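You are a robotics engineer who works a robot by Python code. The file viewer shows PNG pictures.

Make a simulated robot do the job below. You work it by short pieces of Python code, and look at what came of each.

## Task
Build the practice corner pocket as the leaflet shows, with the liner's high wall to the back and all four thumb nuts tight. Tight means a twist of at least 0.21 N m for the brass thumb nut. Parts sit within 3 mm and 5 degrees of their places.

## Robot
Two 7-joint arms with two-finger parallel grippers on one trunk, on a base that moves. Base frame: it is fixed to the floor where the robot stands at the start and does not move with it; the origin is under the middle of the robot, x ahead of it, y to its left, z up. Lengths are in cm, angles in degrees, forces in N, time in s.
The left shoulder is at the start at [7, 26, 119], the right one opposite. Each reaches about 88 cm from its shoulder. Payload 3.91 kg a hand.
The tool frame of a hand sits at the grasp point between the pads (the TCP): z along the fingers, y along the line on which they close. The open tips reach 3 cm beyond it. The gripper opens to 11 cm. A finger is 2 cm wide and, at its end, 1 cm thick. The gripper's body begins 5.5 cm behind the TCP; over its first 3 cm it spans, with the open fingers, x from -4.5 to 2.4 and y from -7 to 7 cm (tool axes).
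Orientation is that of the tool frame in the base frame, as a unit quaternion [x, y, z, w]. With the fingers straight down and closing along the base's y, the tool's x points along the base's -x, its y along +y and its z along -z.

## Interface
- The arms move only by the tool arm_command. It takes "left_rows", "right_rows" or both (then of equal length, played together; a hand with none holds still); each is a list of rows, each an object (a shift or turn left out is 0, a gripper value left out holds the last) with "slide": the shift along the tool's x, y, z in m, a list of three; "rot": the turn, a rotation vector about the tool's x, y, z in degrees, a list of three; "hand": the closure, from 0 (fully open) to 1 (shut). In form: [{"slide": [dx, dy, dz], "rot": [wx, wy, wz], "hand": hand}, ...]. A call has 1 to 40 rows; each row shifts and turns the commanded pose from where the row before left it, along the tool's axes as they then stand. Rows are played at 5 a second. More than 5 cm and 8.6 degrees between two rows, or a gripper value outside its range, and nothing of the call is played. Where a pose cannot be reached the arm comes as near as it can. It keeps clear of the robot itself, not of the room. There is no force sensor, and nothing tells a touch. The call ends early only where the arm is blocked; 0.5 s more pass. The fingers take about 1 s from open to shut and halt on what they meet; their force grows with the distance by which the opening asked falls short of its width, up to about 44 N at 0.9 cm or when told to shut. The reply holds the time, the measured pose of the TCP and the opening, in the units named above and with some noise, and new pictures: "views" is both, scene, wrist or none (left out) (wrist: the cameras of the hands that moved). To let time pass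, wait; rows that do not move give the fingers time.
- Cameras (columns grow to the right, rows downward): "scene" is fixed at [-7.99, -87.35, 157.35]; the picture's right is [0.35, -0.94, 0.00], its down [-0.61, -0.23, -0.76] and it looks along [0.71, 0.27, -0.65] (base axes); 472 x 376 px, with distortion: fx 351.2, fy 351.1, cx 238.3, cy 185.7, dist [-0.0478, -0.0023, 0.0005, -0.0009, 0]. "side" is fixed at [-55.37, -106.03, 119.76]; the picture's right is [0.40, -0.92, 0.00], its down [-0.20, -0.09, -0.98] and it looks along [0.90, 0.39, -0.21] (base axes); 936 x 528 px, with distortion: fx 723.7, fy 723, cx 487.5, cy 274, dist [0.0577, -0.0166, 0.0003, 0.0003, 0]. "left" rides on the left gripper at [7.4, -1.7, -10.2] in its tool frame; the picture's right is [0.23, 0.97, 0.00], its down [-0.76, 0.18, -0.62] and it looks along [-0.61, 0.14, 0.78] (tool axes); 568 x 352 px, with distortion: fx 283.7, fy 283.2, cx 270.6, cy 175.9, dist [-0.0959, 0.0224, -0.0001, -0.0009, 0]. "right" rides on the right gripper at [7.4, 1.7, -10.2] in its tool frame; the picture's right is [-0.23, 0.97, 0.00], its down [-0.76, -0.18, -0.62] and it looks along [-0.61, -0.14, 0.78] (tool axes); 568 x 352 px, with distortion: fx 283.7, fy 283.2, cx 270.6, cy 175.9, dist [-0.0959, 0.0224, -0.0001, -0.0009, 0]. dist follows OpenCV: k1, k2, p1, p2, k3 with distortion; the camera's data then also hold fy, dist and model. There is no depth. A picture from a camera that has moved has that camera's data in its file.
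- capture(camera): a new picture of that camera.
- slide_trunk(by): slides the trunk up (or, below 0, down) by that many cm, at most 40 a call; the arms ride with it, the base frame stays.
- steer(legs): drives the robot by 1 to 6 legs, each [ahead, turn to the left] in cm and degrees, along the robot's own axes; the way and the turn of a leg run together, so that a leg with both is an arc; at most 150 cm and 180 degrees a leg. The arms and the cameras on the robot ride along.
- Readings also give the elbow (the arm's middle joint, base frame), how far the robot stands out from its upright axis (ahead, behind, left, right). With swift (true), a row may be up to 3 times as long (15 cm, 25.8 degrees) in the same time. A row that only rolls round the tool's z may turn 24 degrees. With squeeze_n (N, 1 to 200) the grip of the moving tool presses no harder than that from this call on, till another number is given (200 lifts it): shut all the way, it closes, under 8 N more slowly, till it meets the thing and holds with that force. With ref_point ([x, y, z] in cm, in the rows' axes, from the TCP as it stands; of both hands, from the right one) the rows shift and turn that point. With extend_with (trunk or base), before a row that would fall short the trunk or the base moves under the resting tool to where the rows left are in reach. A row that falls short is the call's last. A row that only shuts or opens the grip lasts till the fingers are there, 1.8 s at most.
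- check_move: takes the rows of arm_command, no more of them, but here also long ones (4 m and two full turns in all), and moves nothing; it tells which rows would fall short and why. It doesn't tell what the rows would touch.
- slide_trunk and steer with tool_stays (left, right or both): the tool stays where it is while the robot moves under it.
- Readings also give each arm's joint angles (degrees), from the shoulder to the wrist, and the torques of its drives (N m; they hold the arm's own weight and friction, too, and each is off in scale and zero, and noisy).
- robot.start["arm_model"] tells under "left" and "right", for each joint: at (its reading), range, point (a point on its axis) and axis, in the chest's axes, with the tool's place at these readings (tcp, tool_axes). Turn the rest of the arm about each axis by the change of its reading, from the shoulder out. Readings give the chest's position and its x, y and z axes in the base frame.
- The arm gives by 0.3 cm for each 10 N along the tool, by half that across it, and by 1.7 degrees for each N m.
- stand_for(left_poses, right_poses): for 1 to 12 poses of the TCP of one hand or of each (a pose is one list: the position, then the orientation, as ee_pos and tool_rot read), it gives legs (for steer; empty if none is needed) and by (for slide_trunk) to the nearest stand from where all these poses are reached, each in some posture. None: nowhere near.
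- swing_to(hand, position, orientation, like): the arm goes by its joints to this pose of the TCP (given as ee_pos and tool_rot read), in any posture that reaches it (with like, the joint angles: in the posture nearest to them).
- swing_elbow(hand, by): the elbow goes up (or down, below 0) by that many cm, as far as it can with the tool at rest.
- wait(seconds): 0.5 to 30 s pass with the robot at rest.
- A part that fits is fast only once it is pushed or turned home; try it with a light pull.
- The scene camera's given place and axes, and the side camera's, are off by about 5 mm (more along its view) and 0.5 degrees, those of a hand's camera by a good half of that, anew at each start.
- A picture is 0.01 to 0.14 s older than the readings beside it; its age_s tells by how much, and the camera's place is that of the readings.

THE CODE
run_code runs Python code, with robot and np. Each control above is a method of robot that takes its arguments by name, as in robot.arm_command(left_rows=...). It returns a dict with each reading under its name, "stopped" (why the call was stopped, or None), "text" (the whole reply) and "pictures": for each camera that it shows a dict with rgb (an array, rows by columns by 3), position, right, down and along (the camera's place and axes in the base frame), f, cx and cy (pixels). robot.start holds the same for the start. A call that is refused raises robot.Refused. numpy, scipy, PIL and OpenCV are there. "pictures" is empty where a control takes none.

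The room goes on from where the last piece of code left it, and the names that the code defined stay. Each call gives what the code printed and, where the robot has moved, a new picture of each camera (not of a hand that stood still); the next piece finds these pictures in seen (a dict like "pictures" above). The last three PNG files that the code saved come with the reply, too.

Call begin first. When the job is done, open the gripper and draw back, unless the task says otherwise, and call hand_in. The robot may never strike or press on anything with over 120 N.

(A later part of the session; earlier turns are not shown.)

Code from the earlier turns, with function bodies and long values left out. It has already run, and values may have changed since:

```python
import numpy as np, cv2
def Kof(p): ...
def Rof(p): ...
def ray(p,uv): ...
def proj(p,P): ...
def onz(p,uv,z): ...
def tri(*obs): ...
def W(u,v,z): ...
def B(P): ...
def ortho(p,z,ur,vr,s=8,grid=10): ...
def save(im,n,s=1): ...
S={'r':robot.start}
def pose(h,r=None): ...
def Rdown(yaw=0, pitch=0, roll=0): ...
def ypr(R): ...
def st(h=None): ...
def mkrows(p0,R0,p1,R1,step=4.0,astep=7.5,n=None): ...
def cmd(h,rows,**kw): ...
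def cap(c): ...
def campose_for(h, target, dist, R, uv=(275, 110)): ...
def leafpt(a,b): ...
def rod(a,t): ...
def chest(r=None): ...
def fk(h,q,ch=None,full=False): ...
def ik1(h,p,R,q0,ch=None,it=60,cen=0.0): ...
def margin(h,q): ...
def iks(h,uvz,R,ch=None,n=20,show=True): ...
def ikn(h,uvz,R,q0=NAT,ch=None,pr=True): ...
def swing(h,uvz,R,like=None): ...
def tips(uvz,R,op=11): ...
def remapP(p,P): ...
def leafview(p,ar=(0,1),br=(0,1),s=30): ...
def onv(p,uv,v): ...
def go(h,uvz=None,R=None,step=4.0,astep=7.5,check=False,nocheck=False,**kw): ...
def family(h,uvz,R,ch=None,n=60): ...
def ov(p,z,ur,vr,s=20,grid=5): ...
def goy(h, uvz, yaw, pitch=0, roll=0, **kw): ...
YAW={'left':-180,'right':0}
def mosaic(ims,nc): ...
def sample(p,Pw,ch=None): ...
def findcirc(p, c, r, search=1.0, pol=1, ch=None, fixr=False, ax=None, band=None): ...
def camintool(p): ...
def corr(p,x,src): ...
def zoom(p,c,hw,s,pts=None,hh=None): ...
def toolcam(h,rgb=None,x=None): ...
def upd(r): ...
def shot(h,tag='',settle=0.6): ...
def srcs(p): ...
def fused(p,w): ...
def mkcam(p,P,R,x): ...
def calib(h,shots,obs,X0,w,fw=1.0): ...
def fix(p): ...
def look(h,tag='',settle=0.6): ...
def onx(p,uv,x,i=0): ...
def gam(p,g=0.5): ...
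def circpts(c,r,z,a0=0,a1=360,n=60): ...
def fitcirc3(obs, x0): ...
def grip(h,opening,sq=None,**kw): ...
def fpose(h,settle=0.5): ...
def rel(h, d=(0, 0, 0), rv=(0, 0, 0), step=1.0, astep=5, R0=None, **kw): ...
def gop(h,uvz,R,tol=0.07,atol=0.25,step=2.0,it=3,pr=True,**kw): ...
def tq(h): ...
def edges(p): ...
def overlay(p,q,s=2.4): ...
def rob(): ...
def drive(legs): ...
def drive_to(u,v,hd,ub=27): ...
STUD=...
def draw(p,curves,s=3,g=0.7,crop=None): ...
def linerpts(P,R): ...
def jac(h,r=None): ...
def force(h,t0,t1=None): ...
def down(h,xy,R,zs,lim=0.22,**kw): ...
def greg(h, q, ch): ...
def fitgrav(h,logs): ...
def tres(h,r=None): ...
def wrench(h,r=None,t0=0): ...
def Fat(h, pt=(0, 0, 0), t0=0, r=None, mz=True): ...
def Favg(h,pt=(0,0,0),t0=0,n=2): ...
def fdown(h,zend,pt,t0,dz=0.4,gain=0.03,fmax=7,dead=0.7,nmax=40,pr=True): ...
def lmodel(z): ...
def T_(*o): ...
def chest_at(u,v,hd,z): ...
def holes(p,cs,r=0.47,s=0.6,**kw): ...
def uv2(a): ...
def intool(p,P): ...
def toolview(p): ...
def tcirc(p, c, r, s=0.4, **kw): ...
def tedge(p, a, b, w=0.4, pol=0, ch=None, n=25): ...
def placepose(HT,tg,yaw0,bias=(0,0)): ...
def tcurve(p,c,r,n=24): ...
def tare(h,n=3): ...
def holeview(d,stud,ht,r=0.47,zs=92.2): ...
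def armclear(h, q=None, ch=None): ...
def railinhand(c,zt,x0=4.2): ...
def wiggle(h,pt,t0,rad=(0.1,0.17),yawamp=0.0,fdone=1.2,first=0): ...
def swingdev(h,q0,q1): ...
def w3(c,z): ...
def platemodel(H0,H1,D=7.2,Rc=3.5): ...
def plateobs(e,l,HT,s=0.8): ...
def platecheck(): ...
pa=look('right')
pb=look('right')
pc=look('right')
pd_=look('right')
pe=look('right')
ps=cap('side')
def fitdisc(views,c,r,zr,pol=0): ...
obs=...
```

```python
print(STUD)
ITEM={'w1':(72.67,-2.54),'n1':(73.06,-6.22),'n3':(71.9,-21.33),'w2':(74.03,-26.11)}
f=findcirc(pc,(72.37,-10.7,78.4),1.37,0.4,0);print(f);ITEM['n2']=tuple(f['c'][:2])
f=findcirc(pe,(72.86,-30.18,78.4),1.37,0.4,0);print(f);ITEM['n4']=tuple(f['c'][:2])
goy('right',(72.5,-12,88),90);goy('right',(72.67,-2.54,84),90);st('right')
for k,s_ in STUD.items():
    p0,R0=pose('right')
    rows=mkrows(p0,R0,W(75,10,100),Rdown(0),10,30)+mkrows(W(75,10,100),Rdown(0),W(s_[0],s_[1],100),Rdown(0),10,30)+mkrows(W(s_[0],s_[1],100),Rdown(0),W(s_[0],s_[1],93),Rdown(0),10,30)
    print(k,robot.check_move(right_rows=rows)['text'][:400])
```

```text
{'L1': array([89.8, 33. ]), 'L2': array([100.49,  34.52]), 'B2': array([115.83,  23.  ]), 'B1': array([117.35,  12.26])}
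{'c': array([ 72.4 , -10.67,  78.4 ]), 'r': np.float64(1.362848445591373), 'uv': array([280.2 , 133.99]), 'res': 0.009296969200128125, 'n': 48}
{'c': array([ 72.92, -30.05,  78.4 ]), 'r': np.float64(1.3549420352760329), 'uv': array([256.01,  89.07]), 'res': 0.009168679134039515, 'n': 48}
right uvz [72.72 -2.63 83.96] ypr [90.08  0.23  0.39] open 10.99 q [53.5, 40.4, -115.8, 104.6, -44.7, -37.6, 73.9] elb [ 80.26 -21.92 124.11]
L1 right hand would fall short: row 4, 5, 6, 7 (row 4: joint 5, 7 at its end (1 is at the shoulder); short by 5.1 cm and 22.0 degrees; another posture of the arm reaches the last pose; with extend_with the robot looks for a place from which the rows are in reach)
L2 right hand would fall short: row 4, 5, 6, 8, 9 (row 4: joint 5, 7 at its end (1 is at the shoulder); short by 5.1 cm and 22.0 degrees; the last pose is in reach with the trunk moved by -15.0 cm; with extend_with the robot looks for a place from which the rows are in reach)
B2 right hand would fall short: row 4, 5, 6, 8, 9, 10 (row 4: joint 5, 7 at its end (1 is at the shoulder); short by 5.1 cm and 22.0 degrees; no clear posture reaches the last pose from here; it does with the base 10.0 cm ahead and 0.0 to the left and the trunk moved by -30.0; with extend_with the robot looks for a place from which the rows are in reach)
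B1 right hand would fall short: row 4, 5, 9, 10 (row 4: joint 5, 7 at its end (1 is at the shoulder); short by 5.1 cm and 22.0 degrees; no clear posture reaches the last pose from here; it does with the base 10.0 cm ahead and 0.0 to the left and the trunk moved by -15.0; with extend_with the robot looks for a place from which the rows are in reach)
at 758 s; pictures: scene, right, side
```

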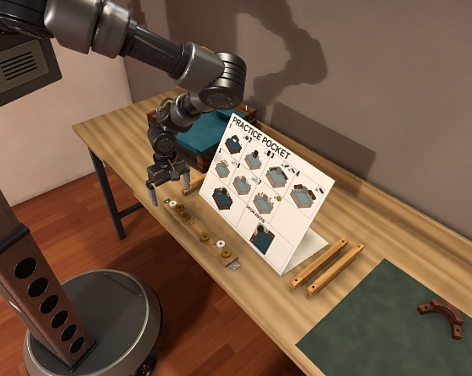

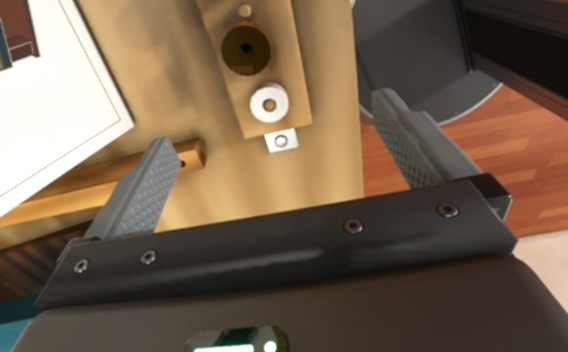

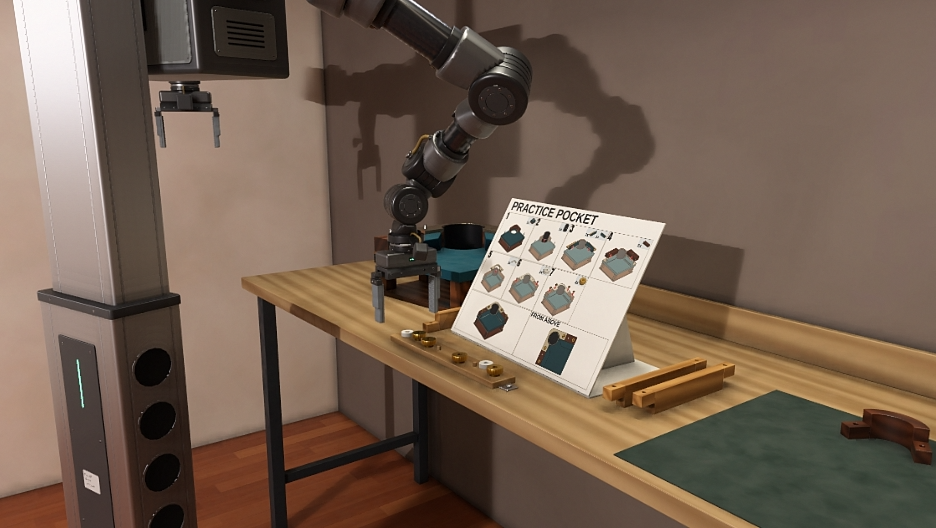

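```python
grip('right',4.6,sq=20)
gop('right',(*ITEM['w1'],82.0),Rdown(90))
p=S['last'];f=findcirc(p,(*ITEM['w1'],77.78),1.2,0.3,0);print(f, intool(p,W(*f['c'])))
save(zoom(p,(270,140),110,5,hh=80),'a.png')
ps=cap('side'); save(zoom(ps,(410,325),40,10,hh=30),'b.png')
```

```text
gop right [72.63 -2.47 82.09] [90.09 -0.26 -0.07] err [ 0.04 -0.07 -0.09] 3
{'c': array([72.68, -2.48, 77.78]), 'r': np.float64(1.2064022225026836), 'uv': array([267.65, 118.53]), 'res': 0.00960382287794248, 'n': 48} [-0.01 -0.04  4.31]
at 766 s; pictures: scene, right, side, a.png, b.png
```

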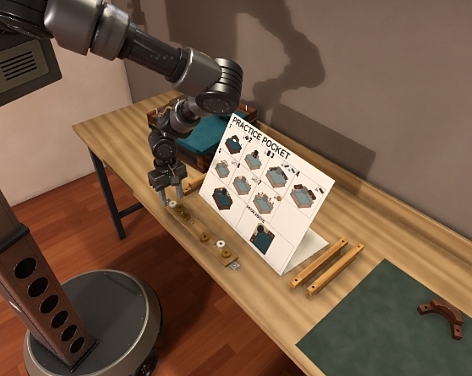

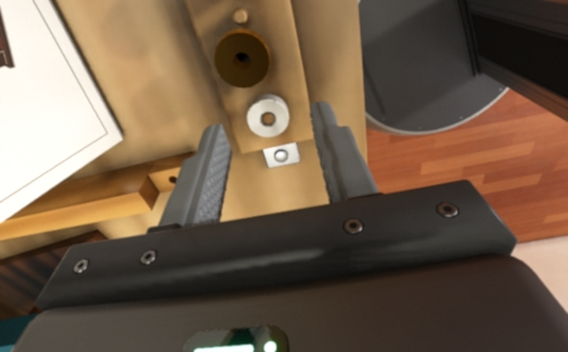

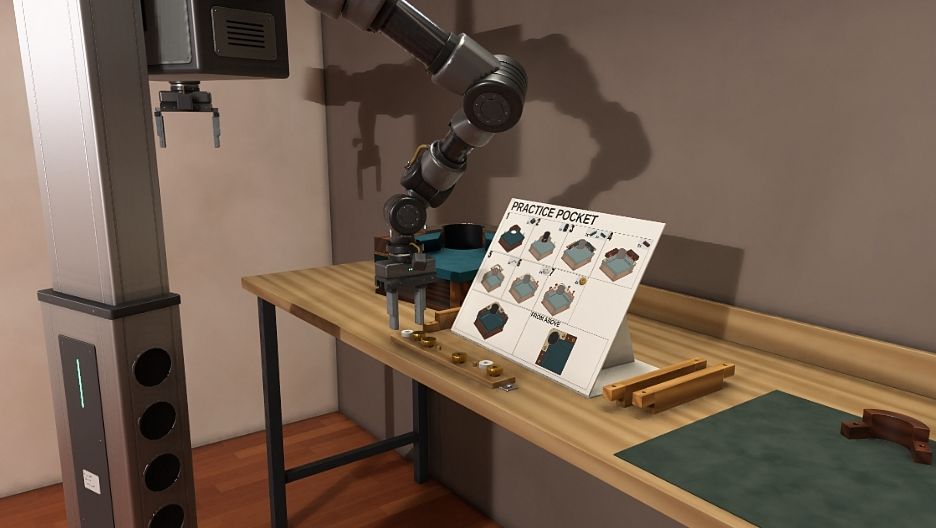

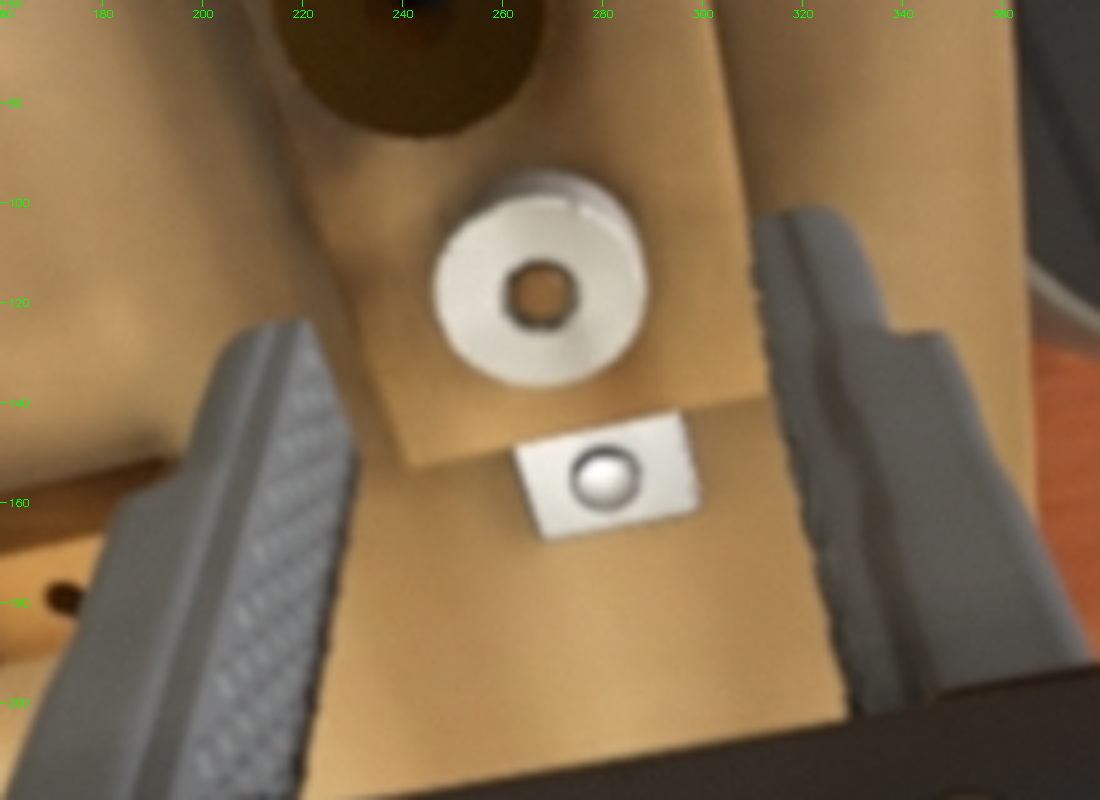

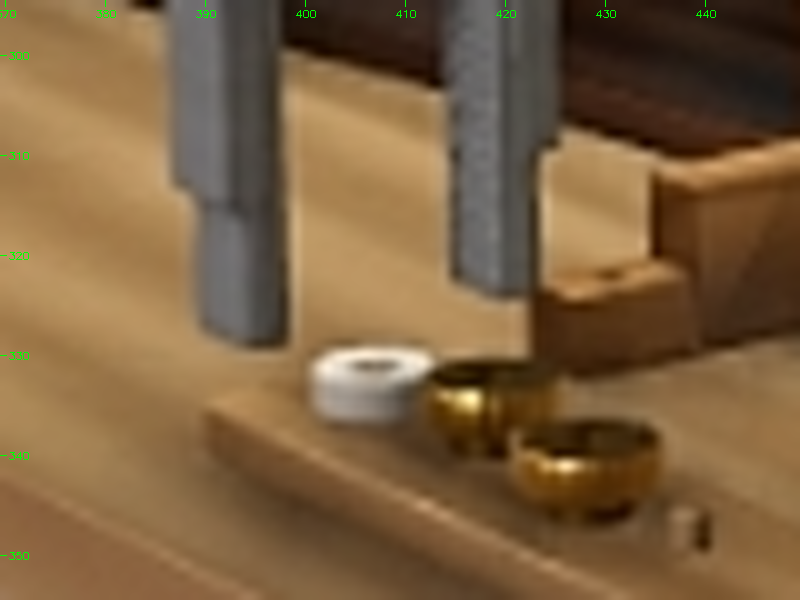

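```python
grip('right',3.6,sq=20)
T0=tare('right');PT=(0,0,3)
rel('right',(0,0,-1.3))
print(fdown('right',80.15,PT,T0,dz=0.25,fmax=2.5))
P,R=fpose('right');print(B(P))
p=S['last'];f=findcirc(p,(*ITEM['w1'],77.78),1.2,0.3,0);print(f, intool(p,W(*f['c'])))
save(zoom(p,(270,140),110,5,hh=80),'a.png')
ps=cap('side'); save(zoom(ps,(410,325),40,10,hh=30),'b.png')
```

```text
[72.68 -2.47 80.76] [89.67 -0.21 -0.14] F [ 0.08  0.01 -0.63 -0.02]
[72.73 -2.39 80.4 ] [89.67 -0.21 -0.14] F [-0.03 -0.14  0.27 -0.04]
[72.7  -2.39 80.23] [89.67 -0.21 -0.14] F [ 0.14 -0.03  0.64 -0.01]
[72.65 -2.41 80.21] [89.67 -0.1   0.06] F [ 0.53  0.36  3.01 -0.02]
end
[72.63 -2.42 80.21]
{'c': array([72.58, -2.54, 77.78]), 'r': np.float64(1.1960428503601497), 'uv': array([268.47, 132.79]), 'res': 0.009740650558788477, 'n': 48} [0.11 0.05 2.43]
at 773 s; pictures: scene, right, side, a.png, b.png
```

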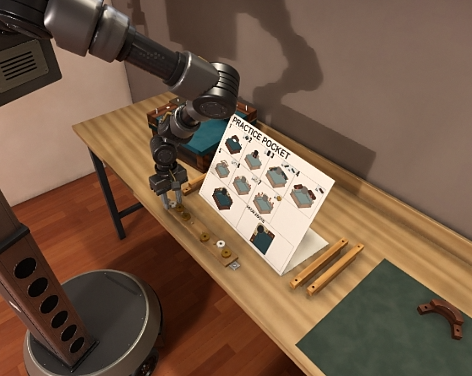

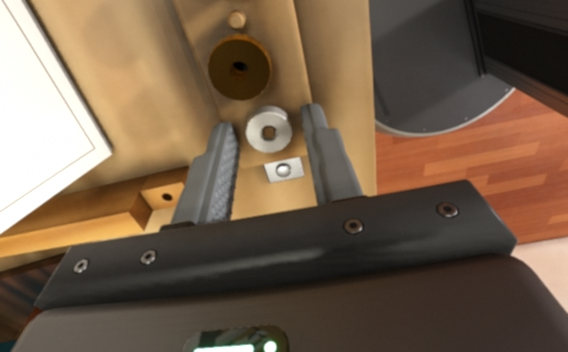

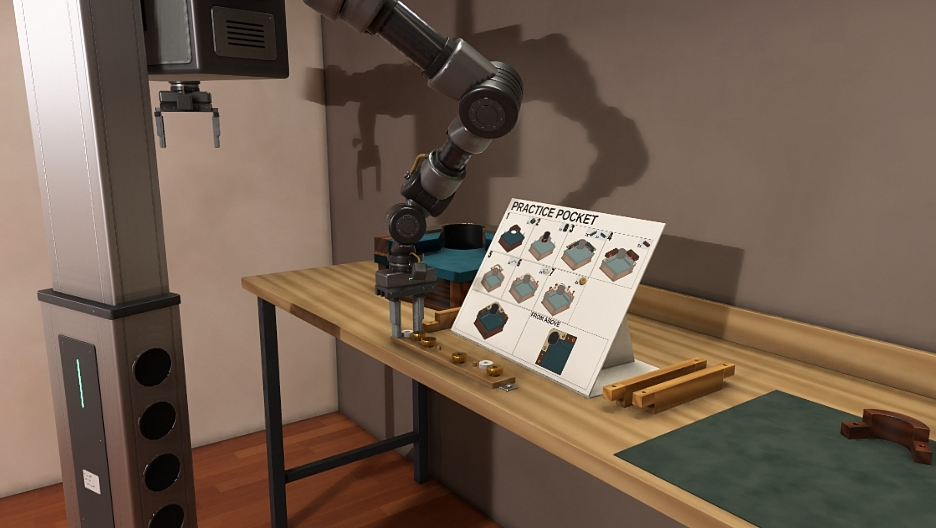

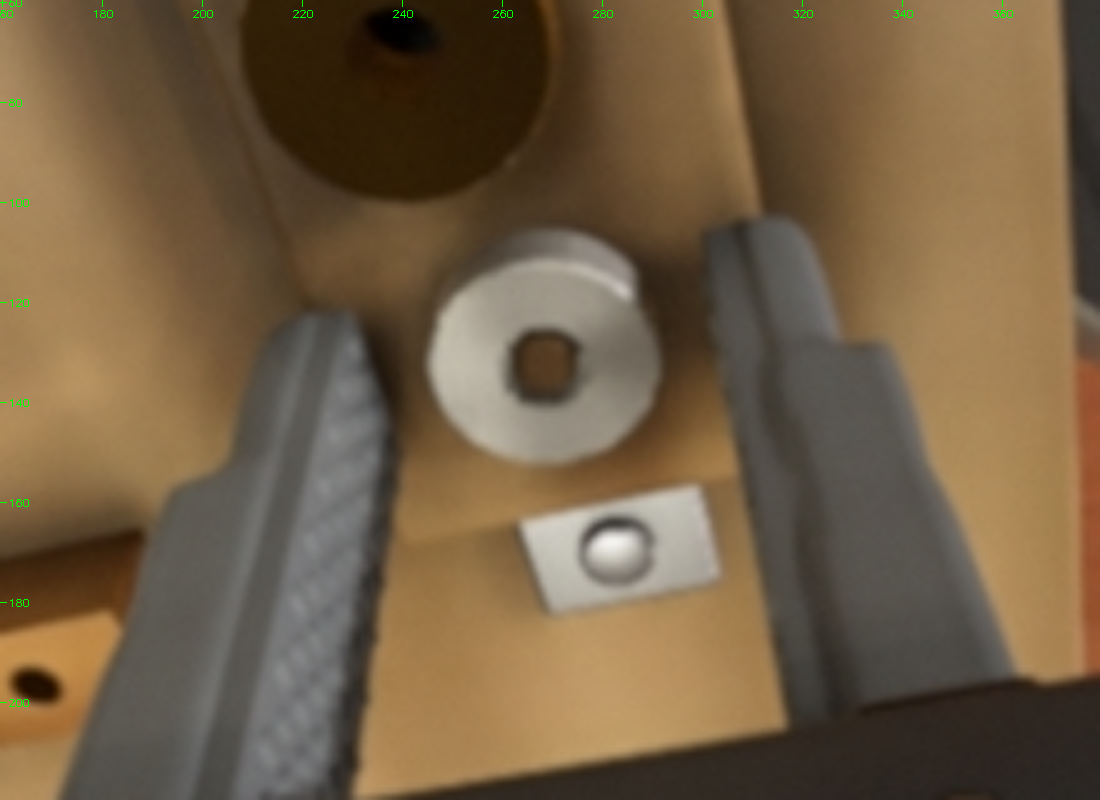

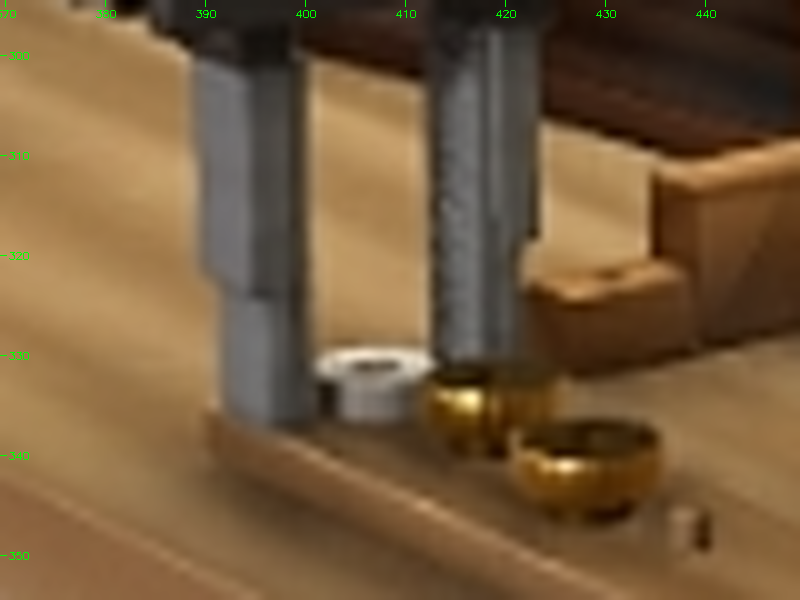

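```python
rel('right',(-0.03,-0.08,0.2))
print(Favg('right',PT,T0))
print('open',grip('right',0,sq=20)); print(Favg('right',PT,T0), S['r']['right_opening'])
P,R=fpose('right');print(B(P))
for i in range(3):
    rel('right',(0,0,0.3));print(Favg('right',PT,T0,1))
rel('right',(0,0,4),step=2)
p=look('right');f=tcirc(p,(0,0,2.55),1.2,0.4,pol=0);g=tcirc(p,f['t'],0.43,0.2,pol=0);print(f,g,S['r']['right_opening'])
save(zoom(p,(270,140),110,5,hh=80),'a.png')
ps=cap('side'); save(zoom(ps,(410,315),40,10,hh=30),'b.png')
```

```text
[ 0.02 -0.06  0.37 -0.02]
open 2.31
[0.09 0.01 0.64 0.01] 2.31
[72.73 -2.53 80.34]
[-0.01 -0.18  0.68 -0.  ]
[-0.06 -0.27  1.48 -0.04]
[-0.02 -0.18  0.33 -0.03]
{'c': array([-0.03, -0.06,  2.55]), 'r': np.float64(1.1708120867240535), 'uv': array([267.56, 134.68]), 'res': 0.03201650865657735, 'n': 48, 't': array([-0.05, -0.04,  2.55])} {'c': array([-0.  , -0.03,  2.55]), 'r': np.float64(0.4486462203470295), 'uv': array([267.69, 134.01]), 'res': 0.01871951669091504, 'n': 48, 't': array([-0.01, -0.03,  2.55])} 2.31
at 782 s; pictures: scene, right, side, a.png, b.png
```

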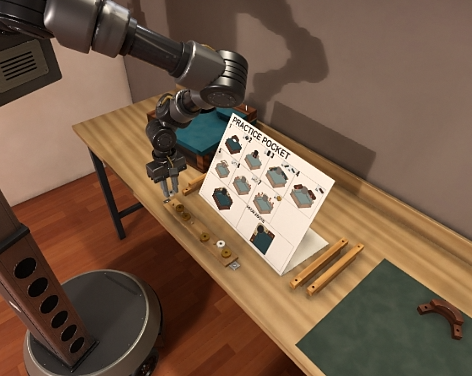

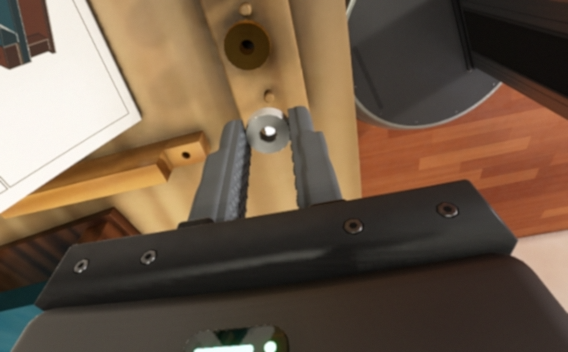

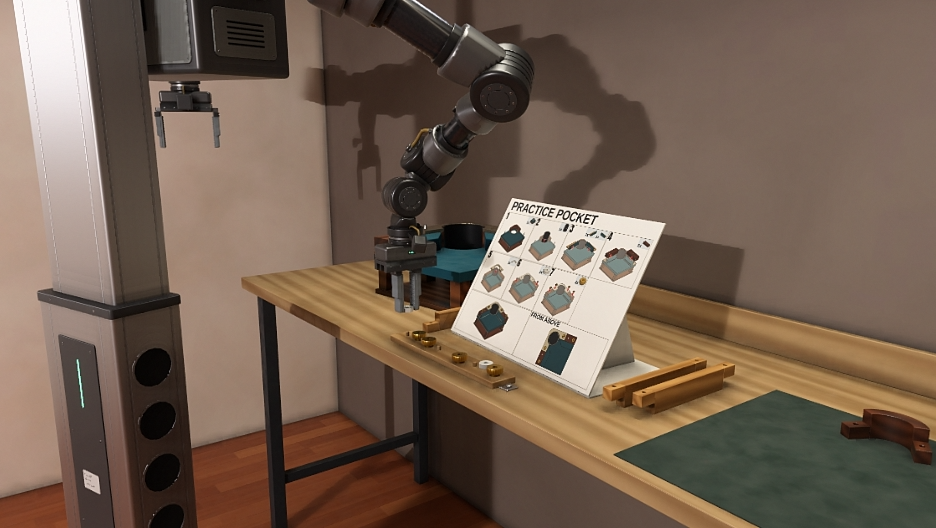

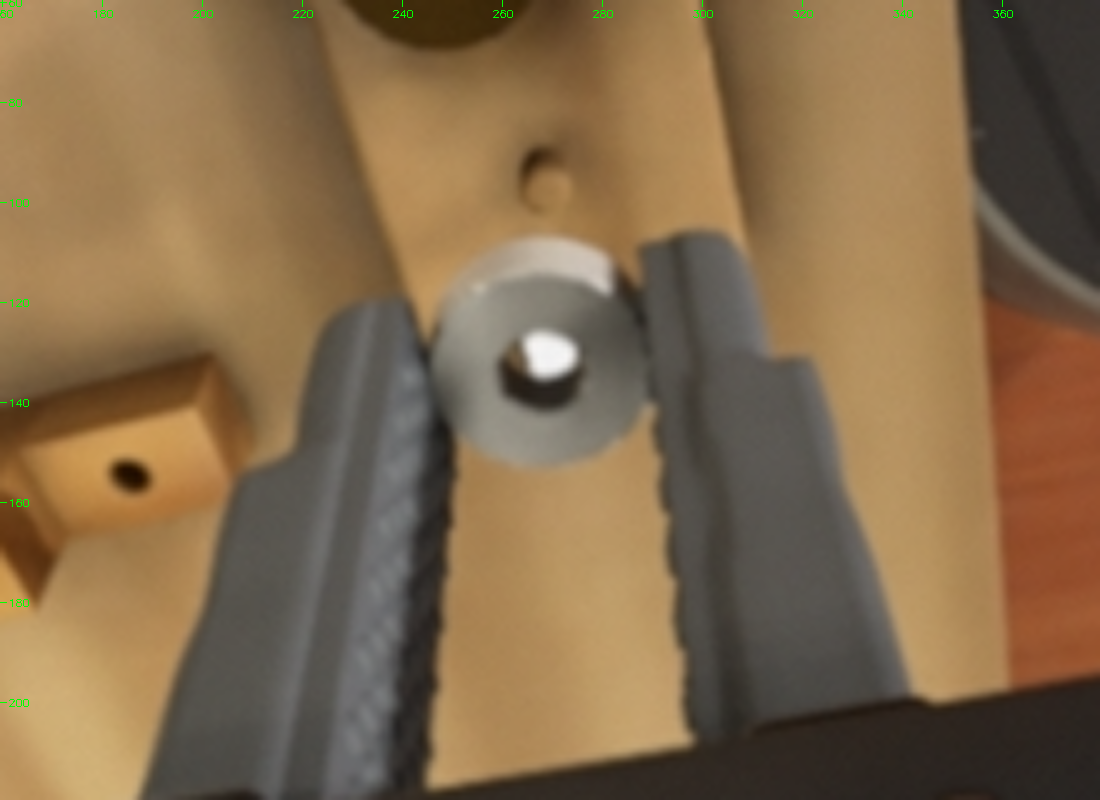

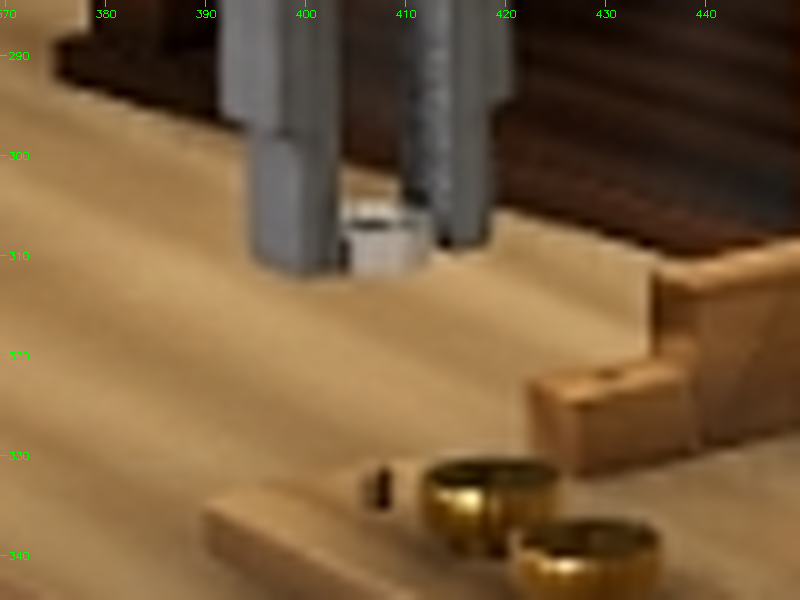

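```python
HOLE=np.array([-0.02,-0.03,2.55])
goy('right',(73,2,95),90);goy('right',(74,15,100),135);st('right')
drive([[22,0]]);st('right')
goy('right',(89.8,33,100),135);st('right');print(armclear('right'))
p=look('right');save(draw(p,[circpts(STUD['L1'],0.3,92.1,n=12)],2),'a.png')
```

```text
right uvz [ 74.02  14.94 100.15] ypr [135.1   -0.05  -0.32] open 2.31 q [78.7, 14.7, -113.3, 116.1, -70.8, -21.5, 74.2] elb [ 87.    -3.17 134.88]
robot (array([55.65, 21.14]), np.float64(19.61868646844121))
right uvz [ 94.49  22.29 100.2 ] ypr [135.26   0.05  -0.25] open 2.31 q [78.7, 14.7, -113.3, 116.1, -70.8, -21.5, 74.3] elb [107.64   4.59 134.71]
right uvz [ 89.78  33.15 100.23] ypr [134.94  -0.27  -0.21] open 2.31 q [79.5, -4.1, -113.7, 103.4, -70.2, -15.5, 81.8] elb [103.61  16.23 135.23]
(37.5, 19.6)
at 791 s; pictures: scene, right, left, side, a.png
```

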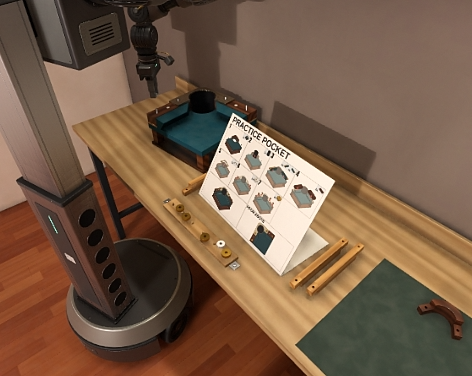

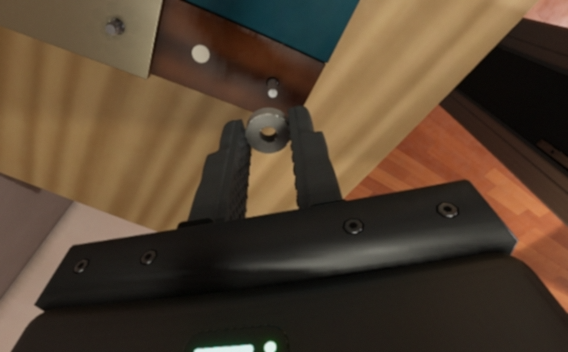

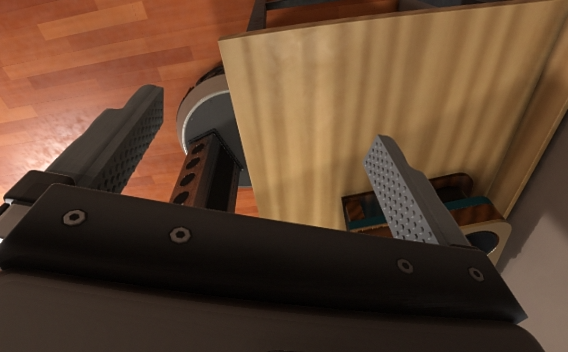

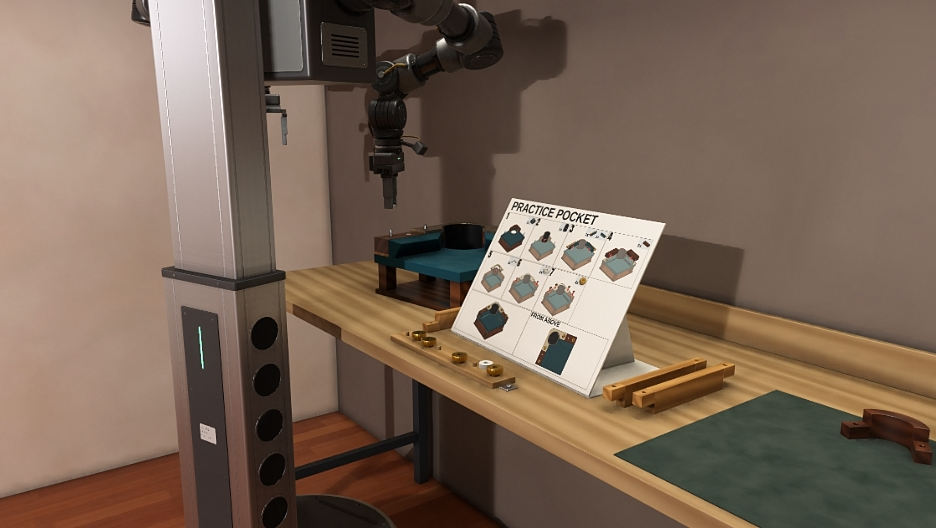

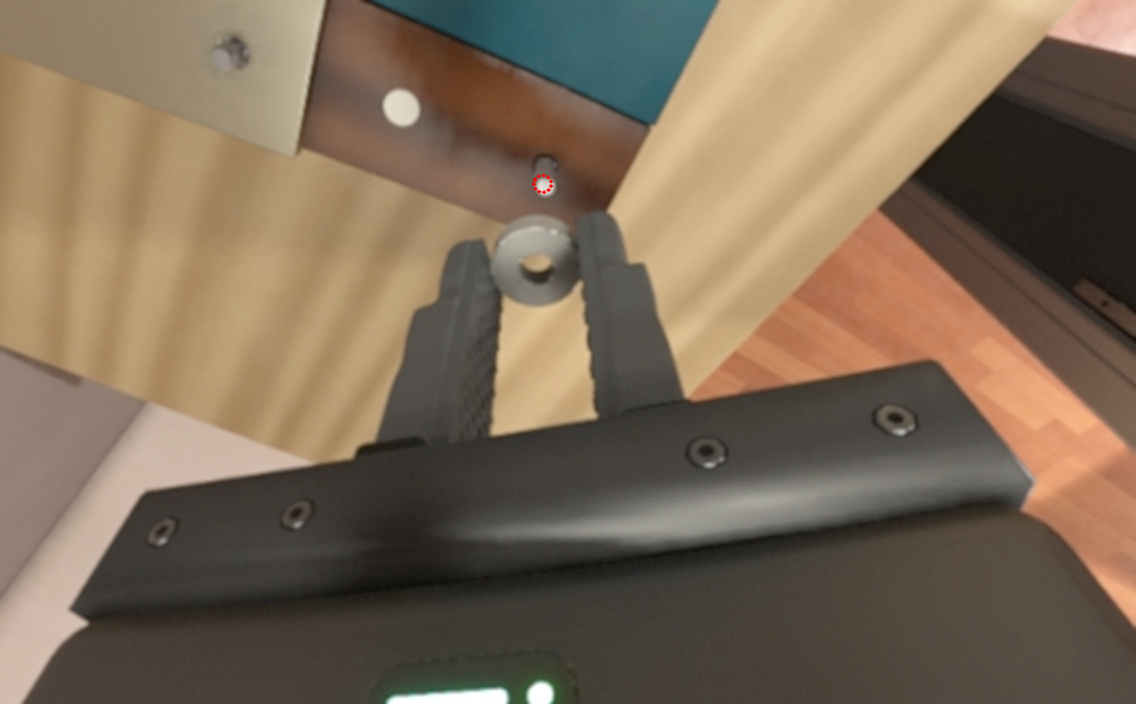

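```python
f=findcirc(p,(*STUD['L1'],92.1),0.3,0.25,-1);print(f)
def over(h,stud,z,yaw,hole,it=3):
    R=Rdown(yaw);t=B(W(stud[0],stud[1],0)-R@np.array([hole[0],hole[1],0.]));YAW[h]=yaw
    return gop(h,(t[0],t[1],z),R,it=it,tol=0.05)
tgt=(STUD['L1']+f['c'][:2])/2
over('right',tgt,96.0,135,HOLE)
p=S['last'];print(intool(p,W(*tgt,92.1)))
T0=tare('right');PT=(0,0,3.3)
print(fdown('right',94.6,PT,T0,dz=0.25,fmax=2.5))
p=look('right');save(zoom(gam(p,0.7),(270,125),70,7,hh=55),'a.png')
```

```text
{'c': array([89.64, 33.04, 92.1 ]), 'r': np.float64(0.31097427832608904), 'uv': array([272.33,  92.91]), 'res': 0.00026955016293711553, 'n': 48}
gop right [89.79 33.11 96.03] [134.89  -0.31   0.04] err [-0.08 -0.13 -0.03] 3
[-0.01  0.12  3.93]
[89.84 33.06 95.98] [134.85  -0.23   0.11] F [-0.03 -0.12  0.14  0.04]
[89.83 33.04 95.72] [134.85  -0.23   0.11] F [ 0.17  0.05 -0.16 -0.  ]
[89.71 33.14 95.52] [134.85  -0.23   0.11] F [ 0.14  0.15 -0.23  0.02]
[89.68 33.07 95.17] [134.85  -0.23   0.11] F [ 0.02  0.12 -0.41  0.03]
[89.69 33.07 95.02] [134.85  -0.3    0.21] F [-1.4  -0.88  1.29 -0.01]
[89.7  32.98 94.7 ] [134.85  -0.23   0.11] F [-0.12  0.02 -0.4   0.  ]
[89.68 33.09 94.58] [134.85  -0.23   0.11] F [ 0.02  0.05 -0.37 -0.  ]
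end
at 804 s; pictures: scene, right, side, a.png
```

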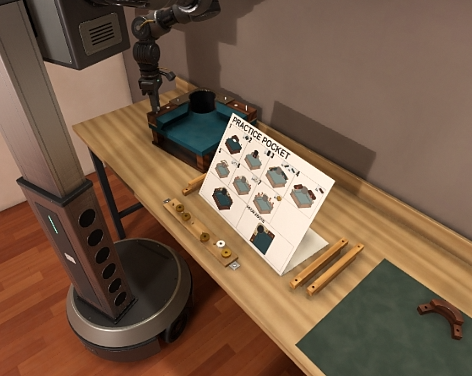

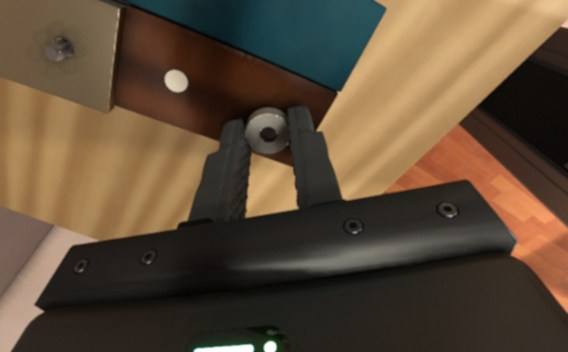

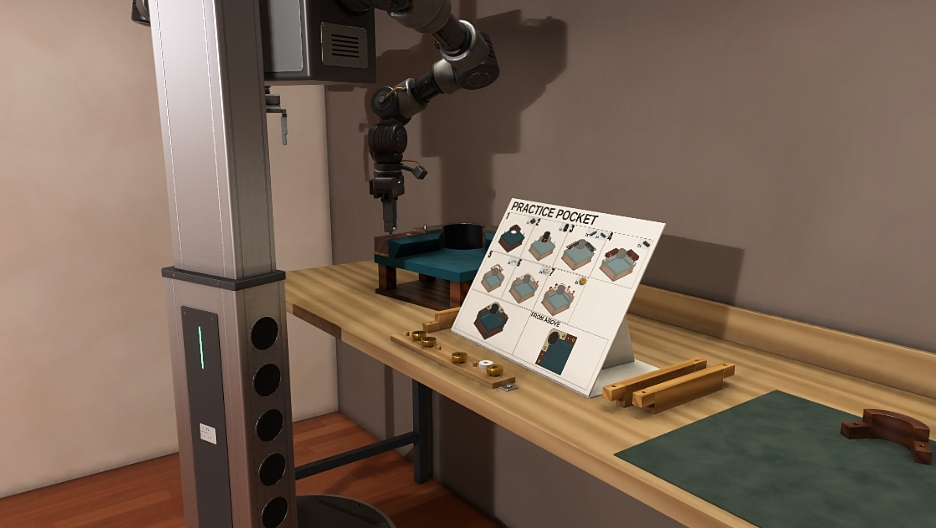

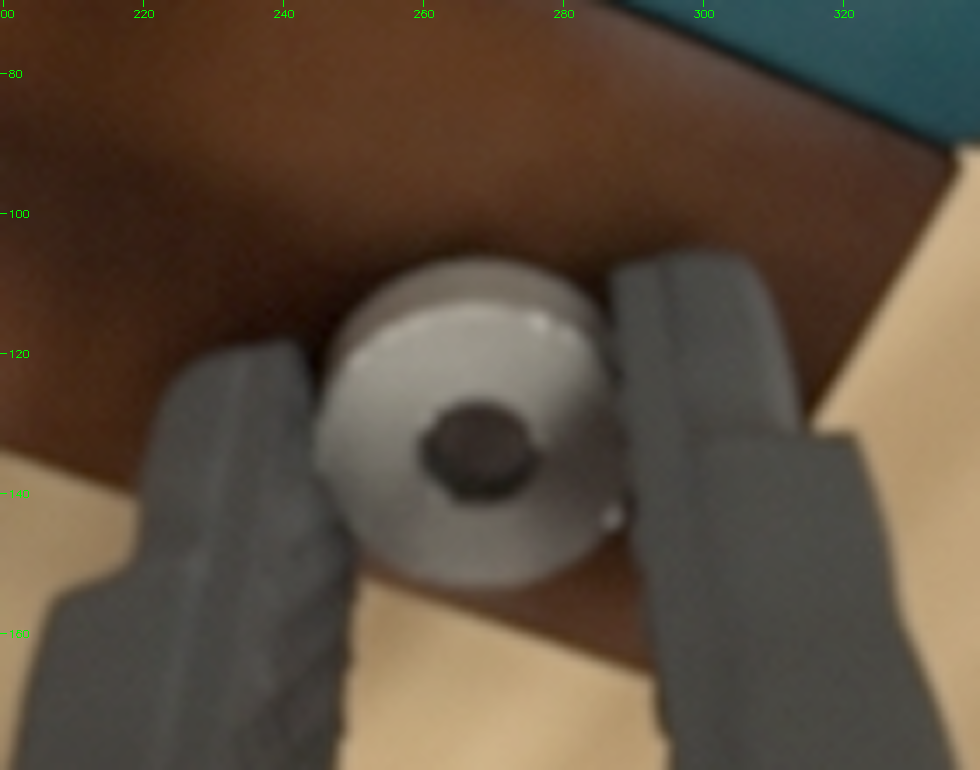

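```python
print(fdown('right',93.1,PT,T0,dz=0.22,fmax=2.5))
p=look('right');print(B(p['tcp']));save(zoom(gam(p,0.7),(270,125),70,7,hh=55),'a.png')
ps=cap('side'); save(zoom(gam(ps,0.7),(392,232),30,14,hh=22),'b.png')
```

```text
[89.68 33.09 94.58] [134.85  -0.23   0.11] F [-0.14  0.08 -0.03  0.02]
[89.71 32.98 94.38] [134.85  -0.14   0.18] F [-1.84  0.66  0.73 -0.03]
[89.69 33.01 94.16] [134.85  -0.23   0.11] F [0.06 0.6  0.61 0.02]
[89.74 32.98 93.97] [134.85  -0.14   0.18] F [-1.22  1.56  0.4   0.04]
[89.67 32.98 93.72] [134.85  -0.23   0.11] F [-0.24 -0.05  0.07  0.03]
[89.62 33.   93.58] [134.85  -0.23   0.11] F [ 0.11  0.01 -0.02  0.01]
[89.62 33.06 93.34] [134.85  -0.23   0.11] F [-0.02  0.06 -1.23  0.02]
[89.7  33.08 93.39] [134.85  -0.32   0.04] F [ 0.54 -0.56  3.97 -0.03]
contact
[89.67 33.08 93.38]
at 813 s; pictures: scene, right, side, a.png, b.png
```

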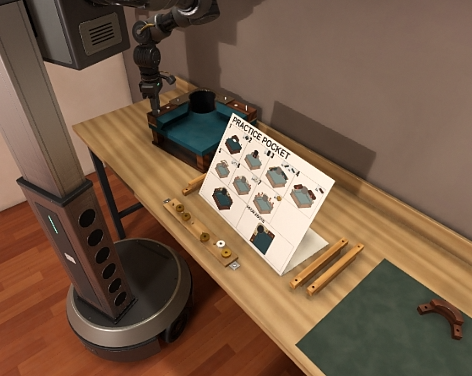

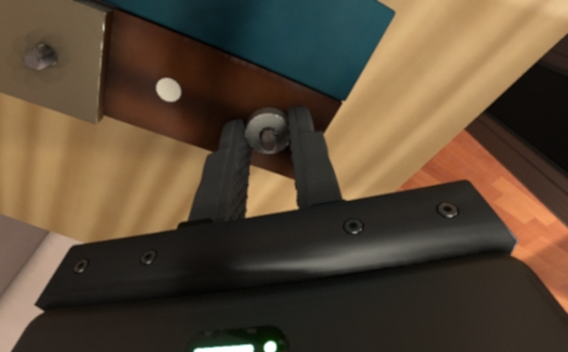

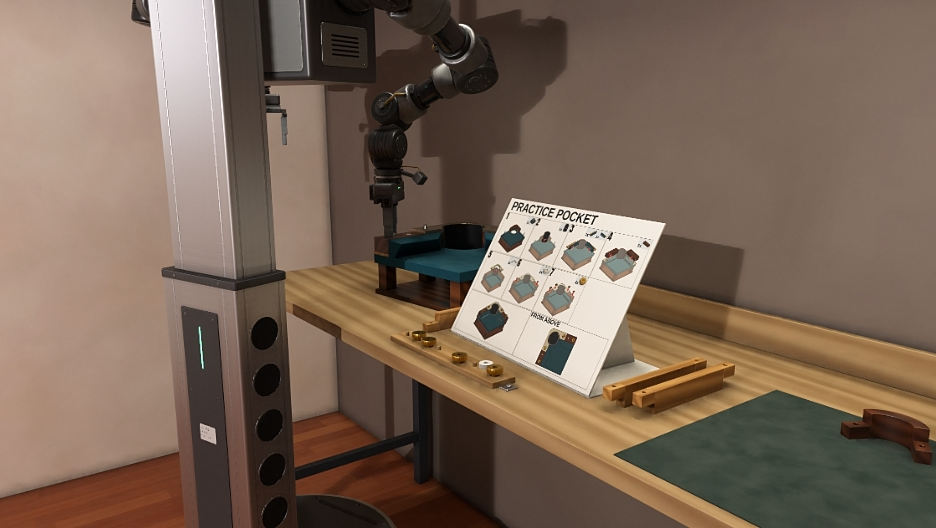

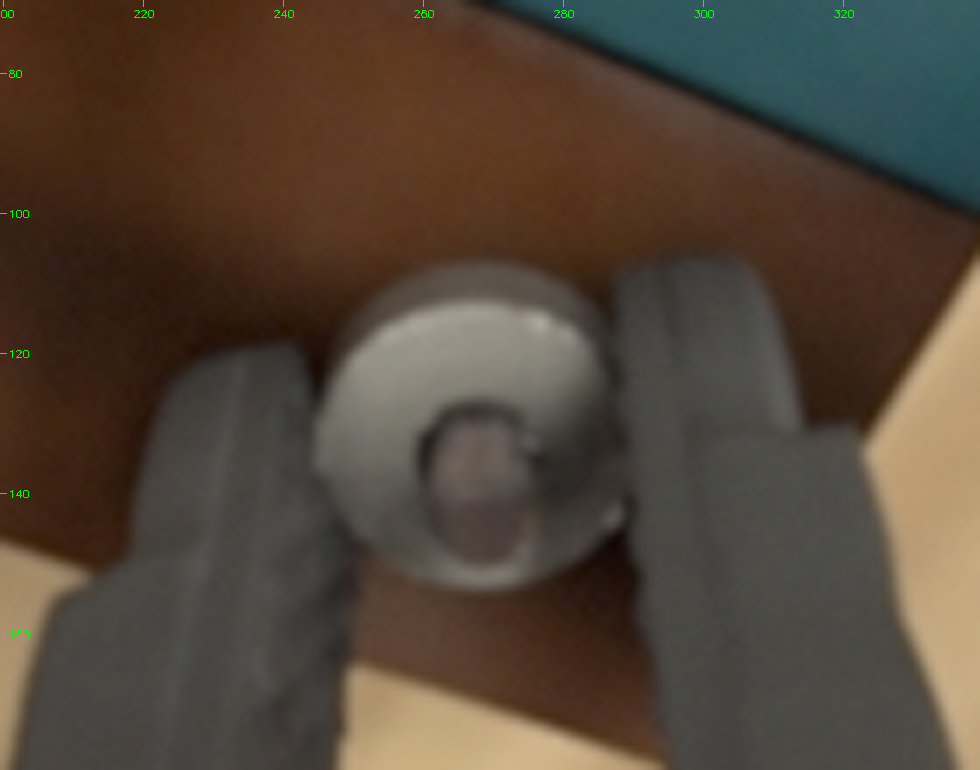

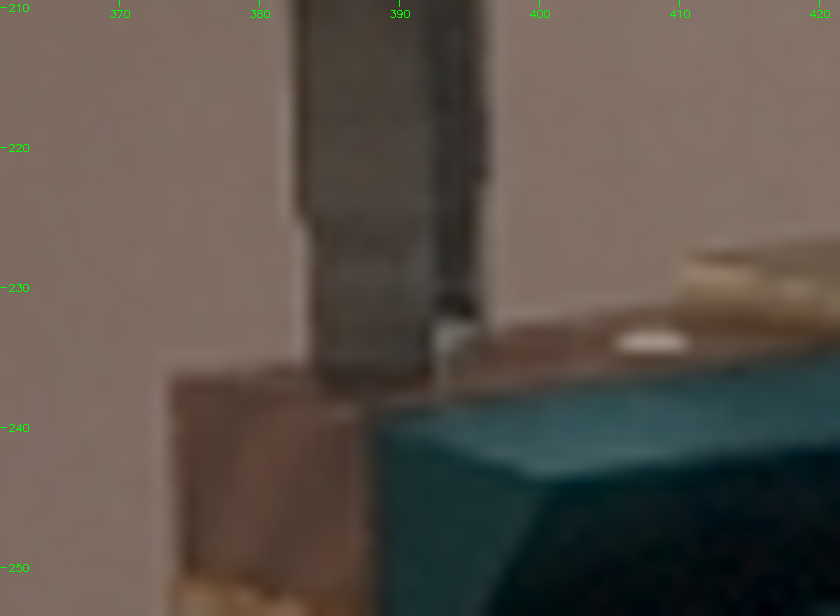

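```python
rel('right',(0,0,0.1));grip('right',4.0);rel('right',(0,0,4),step=2)
p1=look('right');f=findcirc(p1,(89.68,33.06,90.87),1.2,0.3,0);print(f)
goy('right',(92,33,99),200);st('right')
p2=look('right');f=findcirc(p2,(89.68,33.06,90.87),1.2,0.3,0);print(f)
save(mosaic([zoom(gam(p,0.7),proj(p,W(89.68,33.06,91))[0],45,7) for p in (p1,p2)]) if False else np.hstack([zoom(gam(p,0.7),proj(p,W(89.68,33.06,91))[0],45,7) for p in (p1,p2)]),'a.png')
ps=cap('side'); save(zoom(gam(ps,0.7),(420,232),55,10,hh=25),'b.png')
```

```text
{'c': array([89.64, 33.08, 90.87]), 'r': np.float64(1.2013629221547326), 'uv': array([266.96, 100.62]), 'res': 0.008786780477263001, 'n': 48}
right uvz [92.04 32.73 99.18] ypr [-159.72   -0.24    0.1 ] open 4.02 q [84.4, -5.0, -122.6, 101.4, -59.5, -11.7, 14.3] elb [103.83  16.51 138.15]
{'c': array([89.66, 33.03, 90.87]), 'r': np.float64(1.2087665520966433), 'uv': array([261.86, 123.48]), 'res': 0.007969222468498405, 'n': 48}
at 818 s; pictures: scene, right, side, a.png, b.png
```

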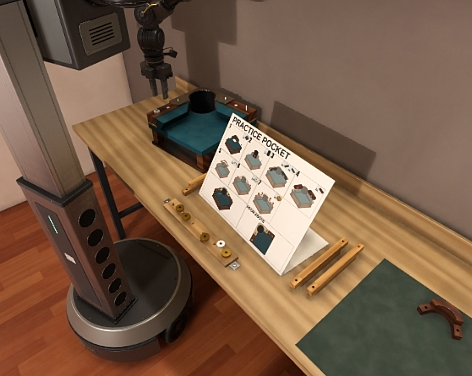

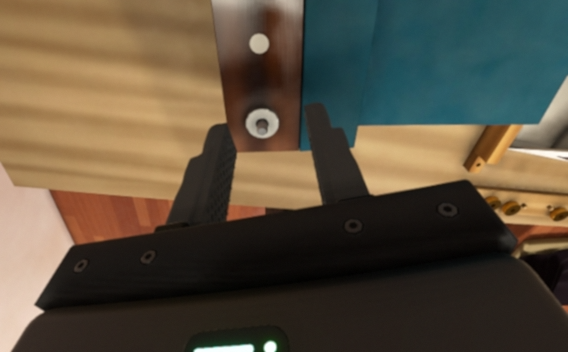

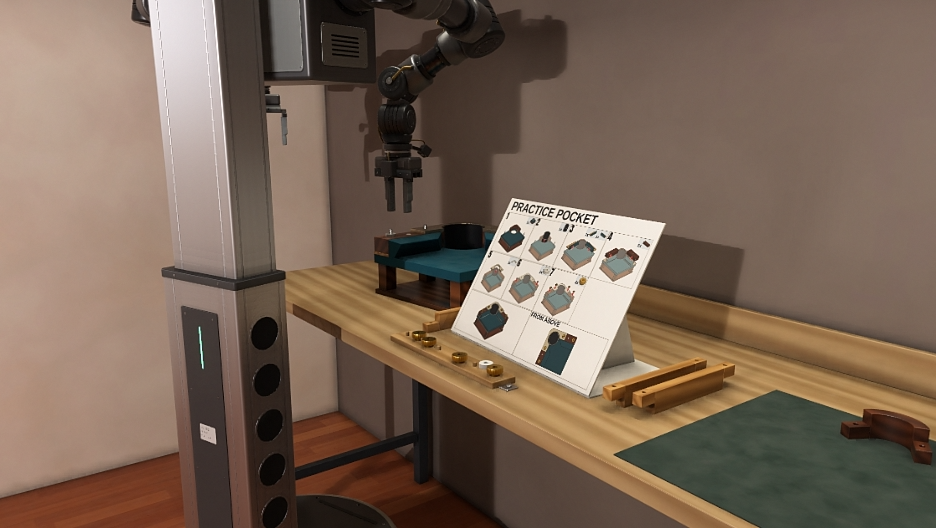

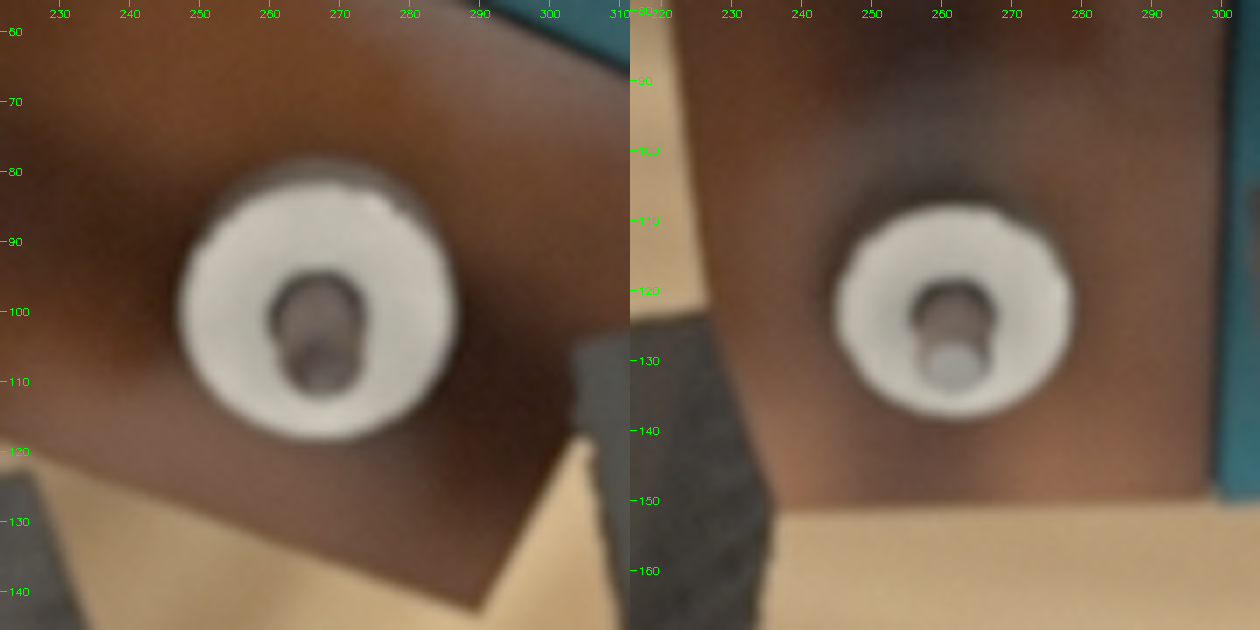

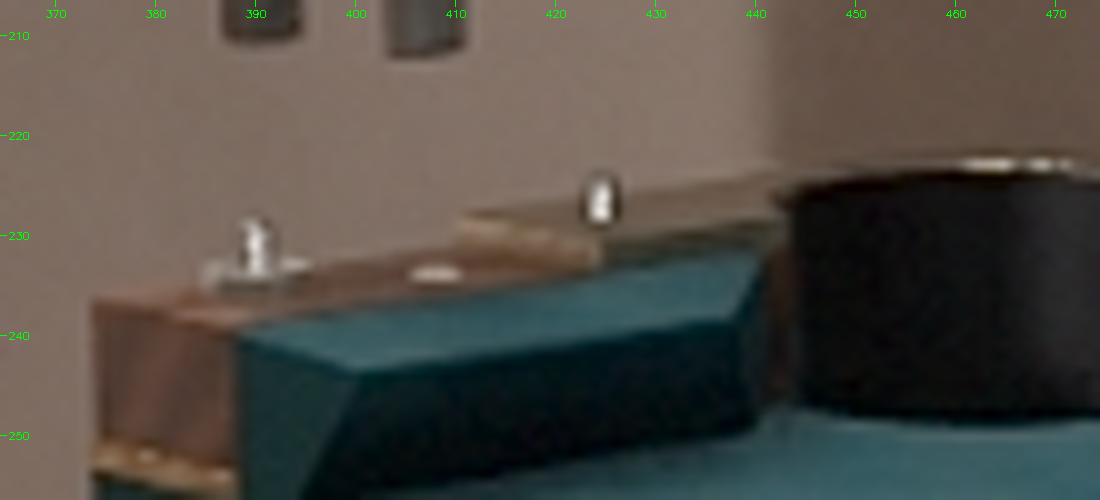

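```python
STUD['L1']=np.array([89.67,33.05])
grip('right',11)
goy('right',(102,20,102),90);st('right')
goy('right',(111,12,99),80,35);st('right');print(armclear('right'))
p=look('right');save(gam(p,0.6)['rgb'],'a.png',2)
save(zoom(gam(p,0.6),proj(p,W(115.8,20,90.5))[0],70,8,hh=45),'b.png')
```

```text
right uvz [102.21  19.98 101.99] ypr [89.93  0.31  0.08] open 11.01 q [83.1, 23.0, -112.5, 109.5, -67.8, -14.4, 104.5] elb [108.61  -0.81 137.69]
right uvz [110.73  11.92  98.85] ypr [80.25 35.04 -0.16] open 11.01 q [67.3, 55.8, -106.5, 103.4, -24.0, -7.2, 64.8] elb [101.28 -21.83 133.22]
(15.0, 13.0)
at 825 s; pictures: scene, right, side, a.png, b.png
```

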